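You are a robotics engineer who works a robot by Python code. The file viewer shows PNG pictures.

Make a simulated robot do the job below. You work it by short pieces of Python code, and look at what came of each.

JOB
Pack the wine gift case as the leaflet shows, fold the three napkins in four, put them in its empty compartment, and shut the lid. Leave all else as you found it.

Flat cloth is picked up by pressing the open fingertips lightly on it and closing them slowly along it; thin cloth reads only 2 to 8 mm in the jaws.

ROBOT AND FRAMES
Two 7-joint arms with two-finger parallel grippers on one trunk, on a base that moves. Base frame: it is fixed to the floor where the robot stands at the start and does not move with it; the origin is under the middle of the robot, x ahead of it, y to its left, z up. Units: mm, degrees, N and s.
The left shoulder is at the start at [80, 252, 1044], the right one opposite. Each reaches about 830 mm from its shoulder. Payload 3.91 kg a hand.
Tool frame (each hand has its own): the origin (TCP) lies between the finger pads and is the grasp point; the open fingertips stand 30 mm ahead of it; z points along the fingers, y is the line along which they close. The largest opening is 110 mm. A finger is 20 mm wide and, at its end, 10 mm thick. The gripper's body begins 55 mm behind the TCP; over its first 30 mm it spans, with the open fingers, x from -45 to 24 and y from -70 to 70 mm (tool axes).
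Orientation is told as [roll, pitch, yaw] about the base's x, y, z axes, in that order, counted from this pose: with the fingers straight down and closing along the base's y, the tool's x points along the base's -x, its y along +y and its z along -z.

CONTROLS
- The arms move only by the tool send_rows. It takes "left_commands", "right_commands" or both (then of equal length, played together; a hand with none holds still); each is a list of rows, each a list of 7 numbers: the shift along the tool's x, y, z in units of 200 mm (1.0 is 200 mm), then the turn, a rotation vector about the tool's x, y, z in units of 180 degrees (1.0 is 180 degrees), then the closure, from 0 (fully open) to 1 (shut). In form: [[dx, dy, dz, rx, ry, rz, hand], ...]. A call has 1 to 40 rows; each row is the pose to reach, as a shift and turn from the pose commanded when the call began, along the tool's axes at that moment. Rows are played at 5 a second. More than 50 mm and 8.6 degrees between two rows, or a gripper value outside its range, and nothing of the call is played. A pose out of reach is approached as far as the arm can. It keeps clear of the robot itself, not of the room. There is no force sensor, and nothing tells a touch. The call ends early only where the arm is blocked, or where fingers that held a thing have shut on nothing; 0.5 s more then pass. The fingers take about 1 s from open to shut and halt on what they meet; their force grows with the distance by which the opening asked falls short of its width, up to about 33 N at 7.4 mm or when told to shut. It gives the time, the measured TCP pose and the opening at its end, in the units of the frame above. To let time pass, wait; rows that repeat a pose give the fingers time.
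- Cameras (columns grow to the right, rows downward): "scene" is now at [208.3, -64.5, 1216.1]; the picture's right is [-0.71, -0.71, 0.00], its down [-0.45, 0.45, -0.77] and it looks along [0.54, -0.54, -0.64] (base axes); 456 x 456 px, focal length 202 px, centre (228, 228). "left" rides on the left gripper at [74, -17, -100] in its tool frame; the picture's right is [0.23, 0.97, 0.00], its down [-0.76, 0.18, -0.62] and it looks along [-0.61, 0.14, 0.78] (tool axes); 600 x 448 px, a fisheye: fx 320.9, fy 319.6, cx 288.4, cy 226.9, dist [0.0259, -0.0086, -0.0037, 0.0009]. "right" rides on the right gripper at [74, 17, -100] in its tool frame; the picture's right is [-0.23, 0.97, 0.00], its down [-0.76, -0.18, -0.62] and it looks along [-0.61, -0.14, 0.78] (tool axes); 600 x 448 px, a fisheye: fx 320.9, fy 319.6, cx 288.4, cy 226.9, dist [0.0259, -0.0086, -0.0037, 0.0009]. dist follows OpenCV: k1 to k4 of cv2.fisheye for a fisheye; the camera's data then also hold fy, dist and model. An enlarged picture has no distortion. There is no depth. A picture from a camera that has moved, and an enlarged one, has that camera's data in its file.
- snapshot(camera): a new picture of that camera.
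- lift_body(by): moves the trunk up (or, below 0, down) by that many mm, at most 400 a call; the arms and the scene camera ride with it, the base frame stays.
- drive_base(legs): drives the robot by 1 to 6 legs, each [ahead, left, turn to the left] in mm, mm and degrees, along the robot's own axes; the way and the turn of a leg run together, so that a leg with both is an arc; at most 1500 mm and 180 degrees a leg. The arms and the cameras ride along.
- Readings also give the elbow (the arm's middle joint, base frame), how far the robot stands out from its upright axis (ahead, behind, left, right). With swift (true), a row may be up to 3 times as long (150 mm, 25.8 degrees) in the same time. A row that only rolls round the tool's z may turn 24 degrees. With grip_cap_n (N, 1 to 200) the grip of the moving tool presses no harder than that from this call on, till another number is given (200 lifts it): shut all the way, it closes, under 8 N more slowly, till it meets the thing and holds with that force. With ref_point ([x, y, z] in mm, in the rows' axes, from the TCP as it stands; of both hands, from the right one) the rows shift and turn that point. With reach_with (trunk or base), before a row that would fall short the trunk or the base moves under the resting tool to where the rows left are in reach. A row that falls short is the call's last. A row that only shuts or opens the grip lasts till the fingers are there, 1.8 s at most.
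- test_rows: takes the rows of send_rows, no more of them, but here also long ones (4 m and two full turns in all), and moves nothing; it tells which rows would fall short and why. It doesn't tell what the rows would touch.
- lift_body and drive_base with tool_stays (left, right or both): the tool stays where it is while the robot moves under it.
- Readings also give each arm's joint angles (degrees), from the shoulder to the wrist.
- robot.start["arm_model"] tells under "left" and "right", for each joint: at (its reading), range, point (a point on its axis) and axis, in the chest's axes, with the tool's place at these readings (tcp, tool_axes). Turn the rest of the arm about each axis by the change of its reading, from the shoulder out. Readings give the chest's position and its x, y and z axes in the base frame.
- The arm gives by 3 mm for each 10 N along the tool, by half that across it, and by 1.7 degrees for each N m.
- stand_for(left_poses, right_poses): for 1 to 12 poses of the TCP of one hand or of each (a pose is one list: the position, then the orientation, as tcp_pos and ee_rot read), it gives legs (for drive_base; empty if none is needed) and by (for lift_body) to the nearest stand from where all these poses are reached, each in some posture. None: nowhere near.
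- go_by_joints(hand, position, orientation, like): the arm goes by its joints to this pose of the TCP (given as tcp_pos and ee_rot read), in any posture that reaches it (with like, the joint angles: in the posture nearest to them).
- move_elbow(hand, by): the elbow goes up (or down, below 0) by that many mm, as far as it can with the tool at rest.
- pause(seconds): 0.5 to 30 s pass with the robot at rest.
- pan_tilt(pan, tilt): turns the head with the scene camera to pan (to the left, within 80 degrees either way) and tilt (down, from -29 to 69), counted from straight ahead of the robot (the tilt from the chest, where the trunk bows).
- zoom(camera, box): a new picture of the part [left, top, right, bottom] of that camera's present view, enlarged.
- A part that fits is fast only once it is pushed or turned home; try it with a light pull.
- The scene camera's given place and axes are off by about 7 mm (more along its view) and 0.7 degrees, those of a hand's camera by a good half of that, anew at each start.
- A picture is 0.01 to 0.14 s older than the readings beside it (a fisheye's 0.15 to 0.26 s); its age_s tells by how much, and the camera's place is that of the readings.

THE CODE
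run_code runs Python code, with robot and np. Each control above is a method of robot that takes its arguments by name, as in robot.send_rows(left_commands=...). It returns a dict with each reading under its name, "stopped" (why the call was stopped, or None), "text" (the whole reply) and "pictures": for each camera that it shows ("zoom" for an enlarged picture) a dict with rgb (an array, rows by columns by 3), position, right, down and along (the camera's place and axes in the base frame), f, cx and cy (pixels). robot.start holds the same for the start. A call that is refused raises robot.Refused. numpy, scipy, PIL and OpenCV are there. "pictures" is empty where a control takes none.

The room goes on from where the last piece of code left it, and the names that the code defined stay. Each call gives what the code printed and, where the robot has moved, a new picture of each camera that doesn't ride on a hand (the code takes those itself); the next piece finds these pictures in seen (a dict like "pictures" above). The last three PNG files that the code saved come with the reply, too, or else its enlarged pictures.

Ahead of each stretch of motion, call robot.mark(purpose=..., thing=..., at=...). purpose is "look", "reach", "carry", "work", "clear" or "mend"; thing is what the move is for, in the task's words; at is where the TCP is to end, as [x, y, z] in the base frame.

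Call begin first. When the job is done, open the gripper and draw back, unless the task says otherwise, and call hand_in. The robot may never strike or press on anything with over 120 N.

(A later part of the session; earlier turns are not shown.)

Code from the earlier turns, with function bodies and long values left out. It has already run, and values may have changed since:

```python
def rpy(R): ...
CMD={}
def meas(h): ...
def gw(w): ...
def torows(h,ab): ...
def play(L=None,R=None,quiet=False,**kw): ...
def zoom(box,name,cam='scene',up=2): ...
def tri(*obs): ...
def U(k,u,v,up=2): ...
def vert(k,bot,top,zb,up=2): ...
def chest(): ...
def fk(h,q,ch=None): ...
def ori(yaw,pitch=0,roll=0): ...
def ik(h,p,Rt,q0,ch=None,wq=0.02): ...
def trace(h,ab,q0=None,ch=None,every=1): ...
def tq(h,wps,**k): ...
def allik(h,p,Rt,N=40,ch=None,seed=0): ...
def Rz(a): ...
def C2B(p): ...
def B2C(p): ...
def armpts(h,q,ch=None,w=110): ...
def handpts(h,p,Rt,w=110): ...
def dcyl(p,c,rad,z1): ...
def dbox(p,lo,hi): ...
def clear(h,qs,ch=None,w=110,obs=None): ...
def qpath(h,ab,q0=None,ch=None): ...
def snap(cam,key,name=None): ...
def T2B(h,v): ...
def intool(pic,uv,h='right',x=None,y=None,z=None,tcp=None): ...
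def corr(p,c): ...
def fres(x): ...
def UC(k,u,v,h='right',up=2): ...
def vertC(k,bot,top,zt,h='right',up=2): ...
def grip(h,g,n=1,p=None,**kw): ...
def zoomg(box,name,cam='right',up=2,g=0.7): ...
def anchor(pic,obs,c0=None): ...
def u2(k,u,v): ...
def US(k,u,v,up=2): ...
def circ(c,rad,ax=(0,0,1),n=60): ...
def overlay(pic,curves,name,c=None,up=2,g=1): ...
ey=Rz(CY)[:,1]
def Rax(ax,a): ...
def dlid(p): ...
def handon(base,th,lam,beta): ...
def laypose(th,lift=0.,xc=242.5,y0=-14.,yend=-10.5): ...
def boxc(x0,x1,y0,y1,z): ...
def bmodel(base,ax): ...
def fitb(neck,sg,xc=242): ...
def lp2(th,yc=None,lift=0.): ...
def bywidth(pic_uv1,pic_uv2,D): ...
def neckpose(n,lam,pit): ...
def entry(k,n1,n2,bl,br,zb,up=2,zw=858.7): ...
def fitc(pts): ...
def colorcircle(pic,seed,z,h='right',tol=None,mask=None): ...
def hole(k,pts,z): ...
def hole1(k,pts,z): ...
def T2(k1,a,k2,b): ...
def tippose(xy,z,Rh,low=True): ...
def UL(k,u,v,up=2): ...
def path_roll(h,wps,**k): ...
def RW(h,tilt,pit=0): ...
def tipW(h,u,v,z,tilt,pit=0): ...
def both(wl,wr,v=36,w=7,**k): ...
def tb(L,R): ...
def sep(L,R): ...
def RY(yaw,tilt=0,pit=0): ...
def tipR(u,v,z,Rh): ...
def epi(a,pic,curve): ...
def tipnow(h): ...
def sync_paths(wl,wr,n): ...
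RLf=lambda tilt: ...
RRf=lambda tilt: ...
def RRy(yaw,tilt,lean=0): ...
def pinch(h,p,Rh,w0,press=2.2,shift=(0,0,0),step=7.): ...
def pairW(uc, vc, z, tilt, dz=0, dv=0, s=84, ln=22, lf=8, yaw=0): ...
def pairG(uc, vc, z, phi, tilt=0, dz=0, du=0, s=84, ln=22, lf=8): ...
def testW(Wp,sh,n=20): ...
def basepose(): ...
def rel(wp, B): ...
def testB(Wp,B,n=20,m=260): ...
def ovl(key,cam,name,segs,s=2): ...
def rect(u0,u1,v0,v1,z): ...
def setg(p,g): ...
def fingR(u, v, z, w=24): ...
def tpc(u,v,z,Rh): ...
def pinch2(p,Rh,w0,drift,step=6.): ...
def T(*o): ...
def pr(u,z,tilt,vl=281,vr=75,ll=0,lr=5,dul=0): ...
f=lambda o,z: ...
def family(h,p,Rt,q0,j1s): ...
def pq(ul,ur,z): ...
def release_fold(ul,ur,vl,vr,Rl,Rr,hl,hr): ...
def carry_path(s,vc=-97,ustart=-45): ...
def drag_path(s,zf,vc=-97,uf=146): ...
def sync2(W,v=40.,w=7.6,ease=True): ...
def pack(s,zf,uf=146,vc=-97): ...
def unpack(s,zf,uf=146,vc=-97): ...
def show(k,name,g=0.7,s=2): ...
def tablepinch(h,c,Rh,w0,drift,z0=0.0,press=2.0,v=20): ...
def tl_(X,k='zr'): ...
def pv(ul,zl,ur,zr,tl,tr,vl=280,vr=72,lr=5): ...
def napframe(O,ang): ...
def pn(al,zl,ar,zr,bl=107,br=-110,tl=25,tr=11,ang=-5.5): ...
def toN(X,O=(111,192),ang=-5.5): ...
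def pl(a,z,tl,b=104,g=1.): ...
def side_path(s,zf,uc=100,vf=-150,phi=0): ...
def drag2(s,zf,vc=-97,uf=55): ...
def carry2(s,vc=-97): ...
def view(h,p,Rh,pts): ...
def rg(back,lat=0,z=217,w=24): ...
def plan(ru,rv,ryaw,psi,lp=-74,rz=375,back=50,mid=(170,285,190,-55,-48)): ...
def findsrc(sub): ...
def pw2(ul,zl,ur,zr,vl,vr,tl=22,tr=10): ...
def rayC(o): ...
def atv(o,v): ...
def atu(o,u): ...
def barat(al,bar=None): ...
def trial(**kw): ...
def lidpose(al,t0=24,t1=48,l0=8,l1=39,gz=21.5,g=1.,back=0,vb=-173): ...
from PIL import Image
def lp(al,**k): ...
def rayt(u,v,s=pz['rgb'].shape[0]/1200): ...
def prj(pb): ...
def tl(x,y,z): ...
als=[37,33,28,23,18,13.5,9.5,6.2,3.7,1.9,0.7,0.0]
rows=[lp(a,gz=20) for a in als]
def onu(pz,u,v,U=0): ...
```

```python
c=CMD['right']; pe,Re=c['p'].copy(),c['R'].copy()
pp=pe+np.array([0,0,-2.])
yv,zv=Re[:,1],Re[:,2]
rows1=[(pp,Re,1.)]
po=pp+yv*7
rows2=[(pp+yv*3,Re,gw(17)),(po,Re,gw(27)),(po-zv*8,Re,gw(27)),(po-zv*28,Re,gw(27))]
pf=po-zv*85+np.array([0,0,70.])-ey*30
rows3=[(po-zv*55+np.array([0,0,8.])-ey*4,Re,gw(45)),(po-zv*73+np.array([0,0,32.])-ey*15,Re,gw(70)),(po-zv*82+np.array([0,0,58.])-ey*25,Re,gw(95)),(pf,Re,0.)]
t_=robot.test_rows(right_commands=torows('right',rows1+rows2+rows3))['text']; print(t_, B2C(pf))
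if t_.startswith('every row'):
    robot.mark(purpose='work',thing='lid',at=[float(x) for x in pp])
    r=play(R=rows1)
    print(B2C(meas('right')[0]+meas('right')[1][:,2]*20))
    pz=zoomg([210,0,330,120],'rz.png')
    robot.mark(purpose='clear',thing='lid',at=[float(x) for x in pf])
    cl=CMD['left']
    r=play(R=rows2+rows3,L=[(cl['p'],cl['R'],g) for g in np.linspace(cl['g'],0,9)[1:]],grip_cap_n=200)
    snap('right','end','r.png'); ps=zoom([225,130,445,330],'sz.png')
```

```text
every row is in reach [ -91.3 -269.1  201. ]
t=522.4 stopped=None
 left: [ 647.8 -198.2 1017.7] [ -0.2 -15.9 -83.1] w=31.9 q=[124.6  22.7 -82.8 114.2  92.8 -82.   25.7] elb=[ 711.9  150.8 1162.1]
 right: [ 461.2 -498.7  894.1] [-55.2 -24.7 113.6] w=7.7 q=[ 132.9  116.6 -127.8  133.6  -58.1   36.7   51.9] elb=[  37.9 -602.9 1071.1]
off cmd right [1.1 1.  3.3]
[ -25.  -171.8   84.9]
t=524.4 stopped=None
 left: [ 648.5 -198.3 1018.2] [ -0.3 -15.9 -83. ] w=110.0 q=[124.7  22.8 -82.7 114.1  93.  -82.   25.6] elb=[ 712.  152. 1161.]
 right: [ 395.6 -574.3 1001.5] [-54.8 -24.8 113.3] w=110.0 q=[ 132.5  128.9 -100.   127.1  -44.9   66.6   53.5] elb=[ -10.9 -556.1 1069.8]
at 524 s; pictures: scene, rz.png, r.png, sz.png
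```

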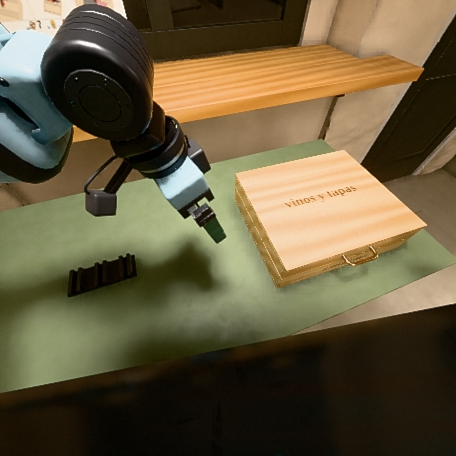

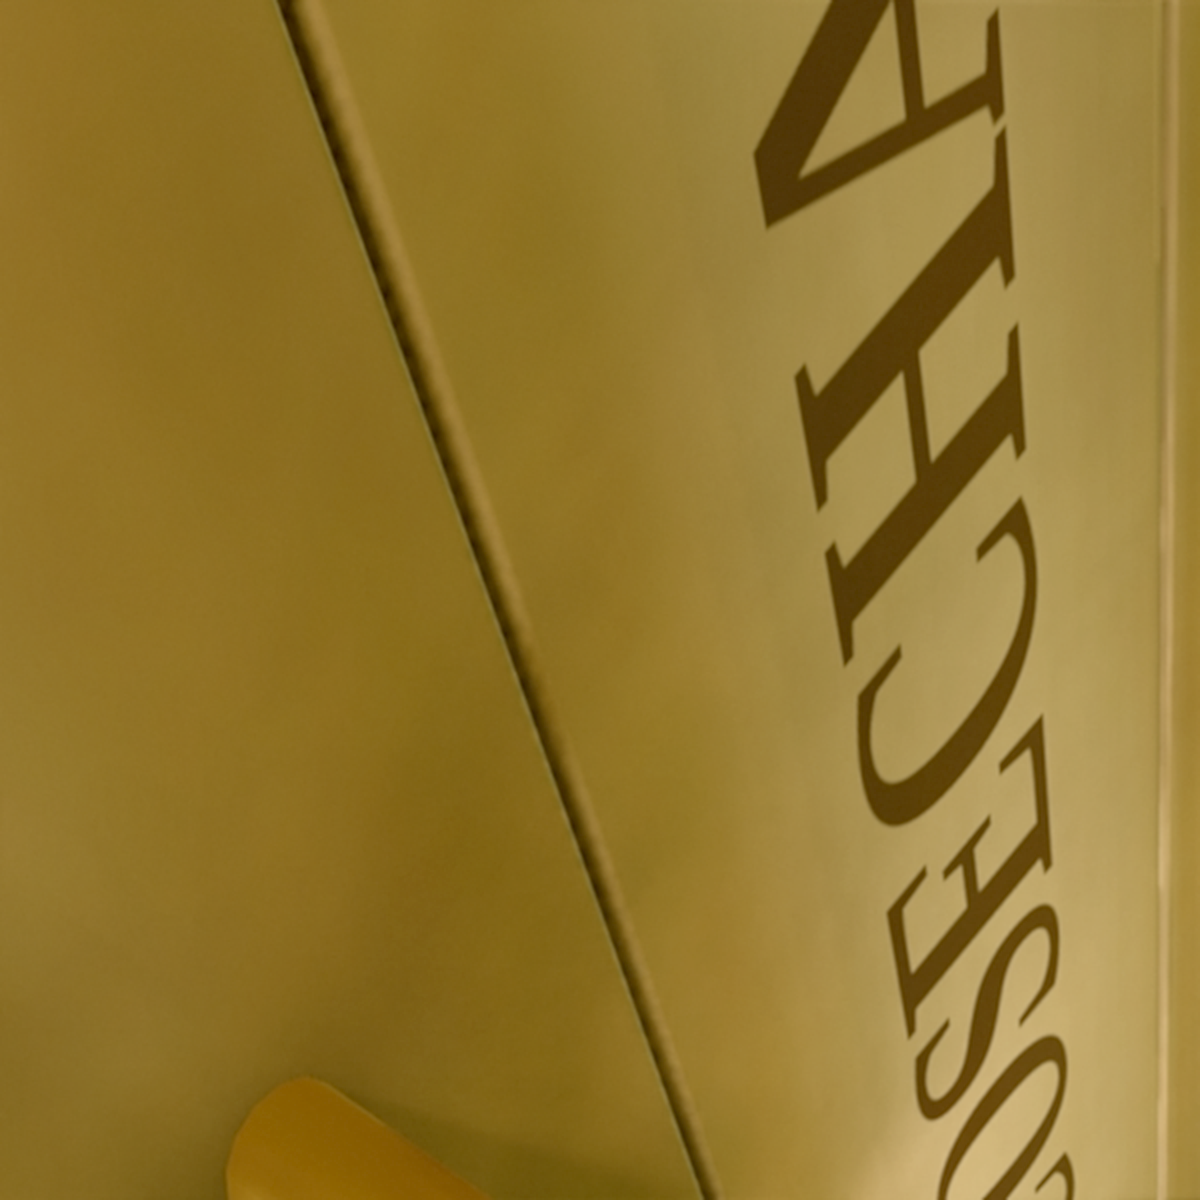

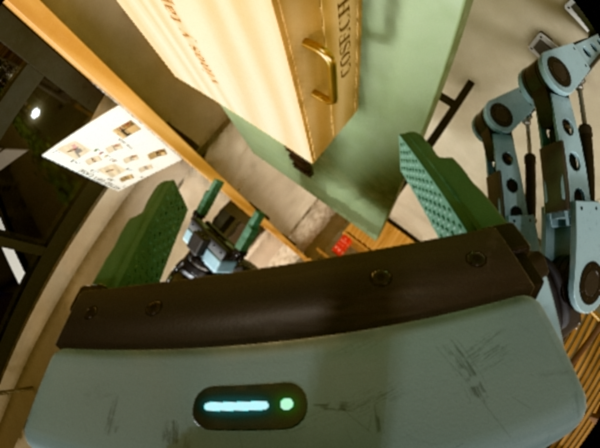

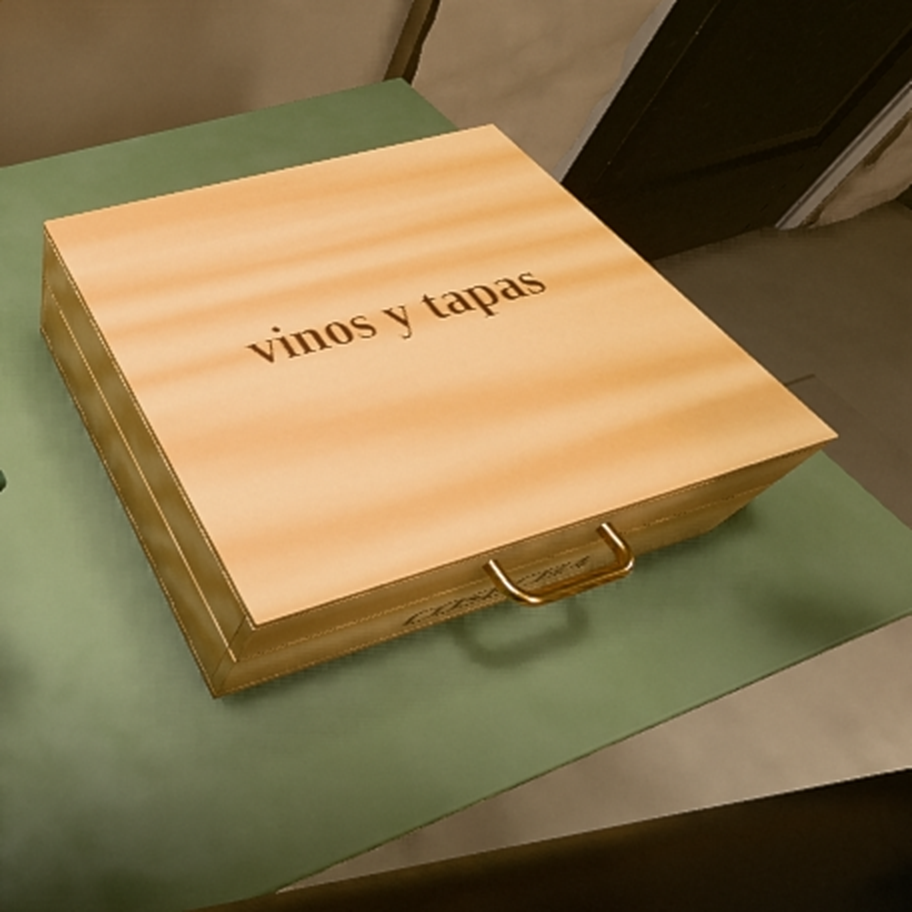

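```python
zoomg([260,0,420,160],'rz.png',g=1.0)
snap('left','endL','l.png')
Image.fromarray(robot.start['pictures']['scene']['rgb']).resize((912,912)).save('start.png')
print(B2C(meas('left')[0]+meas('left')[1][:,2]*30),B2C(meas('right')[0]+meas('right')[1][:,2]*30))
```

```text
[109.9 130.8 190.5] [ -74.  -249.4  187. ]
at 524 s; pictures: rz.png, l.png, start.png
```

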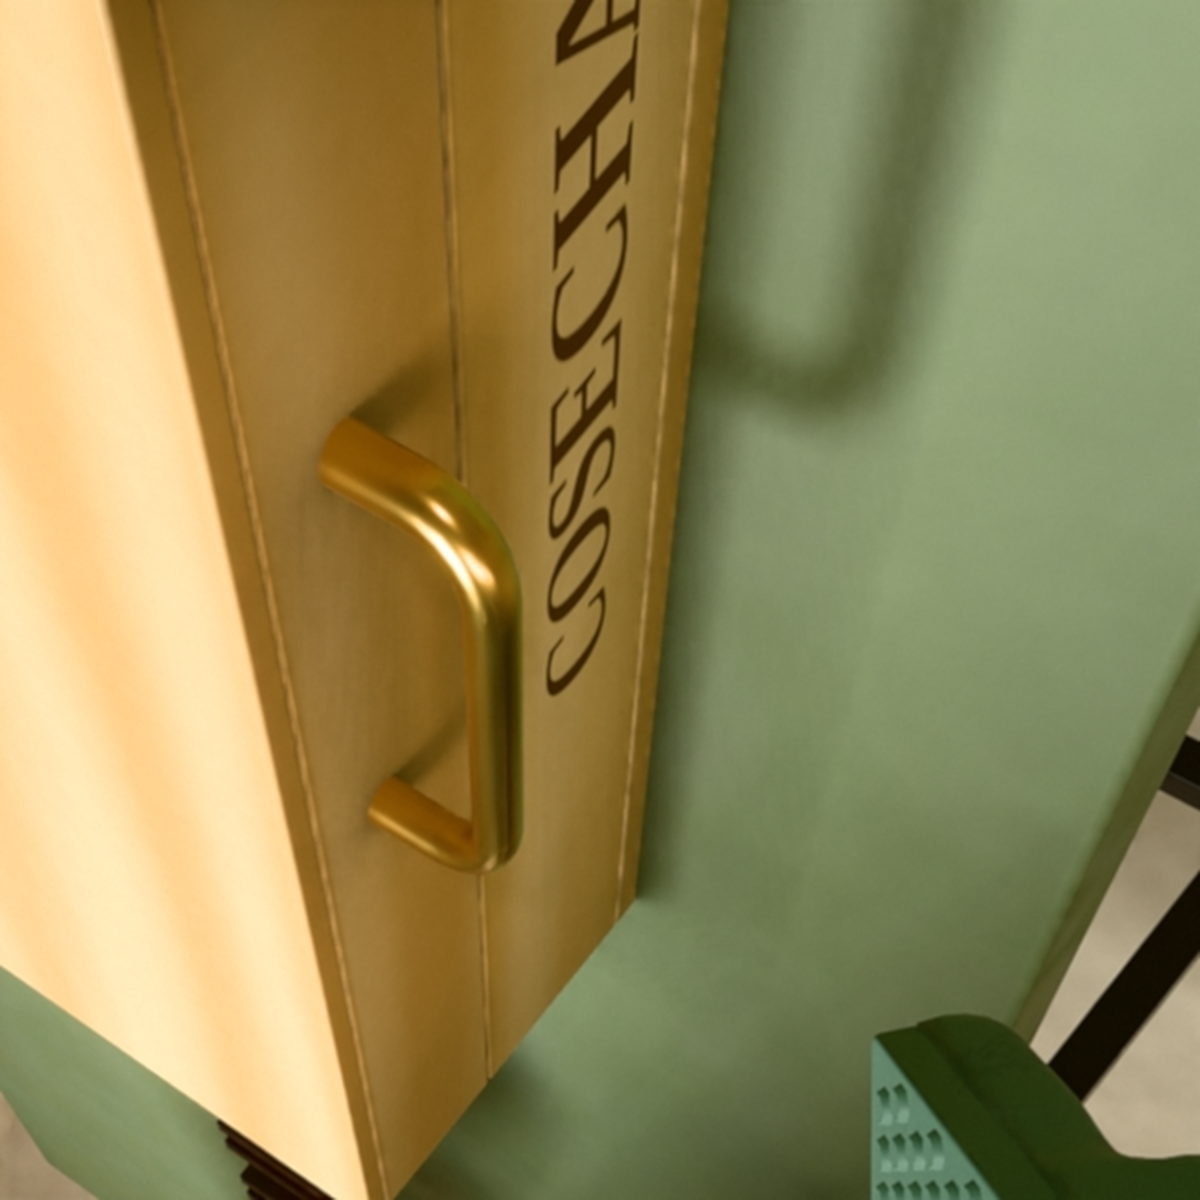

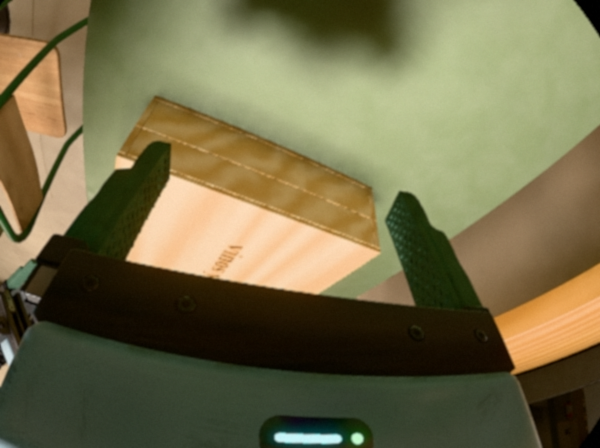

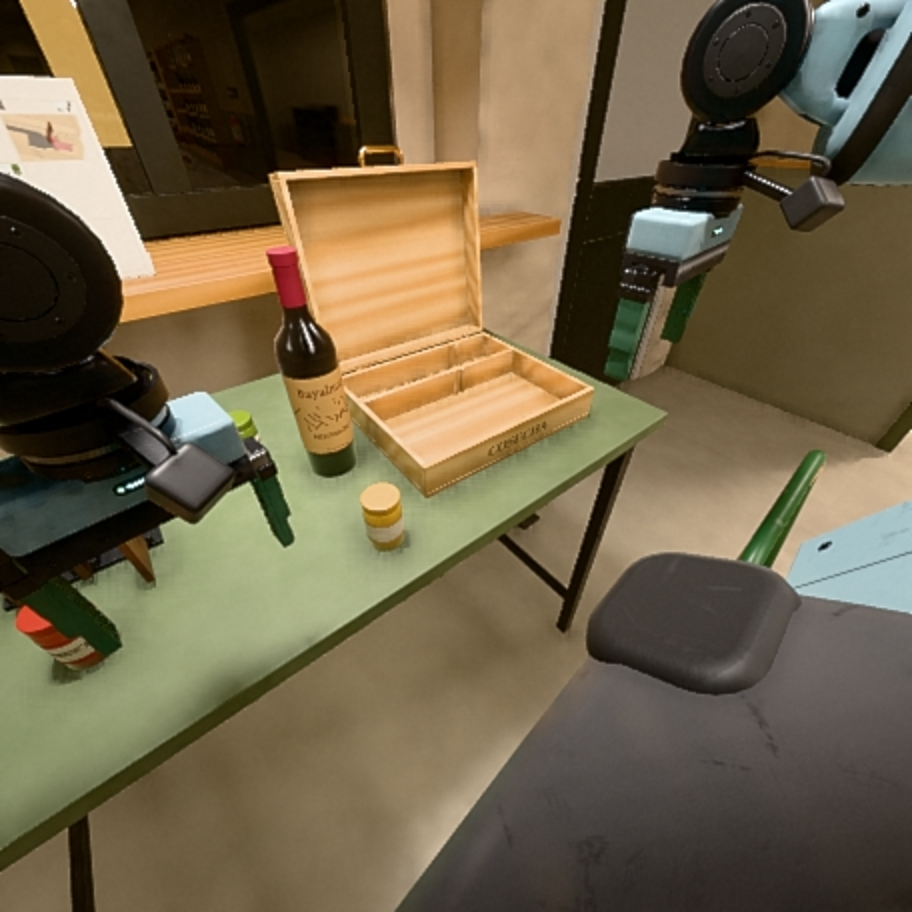

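Request:
hand_in()

```text
Handed in.
```

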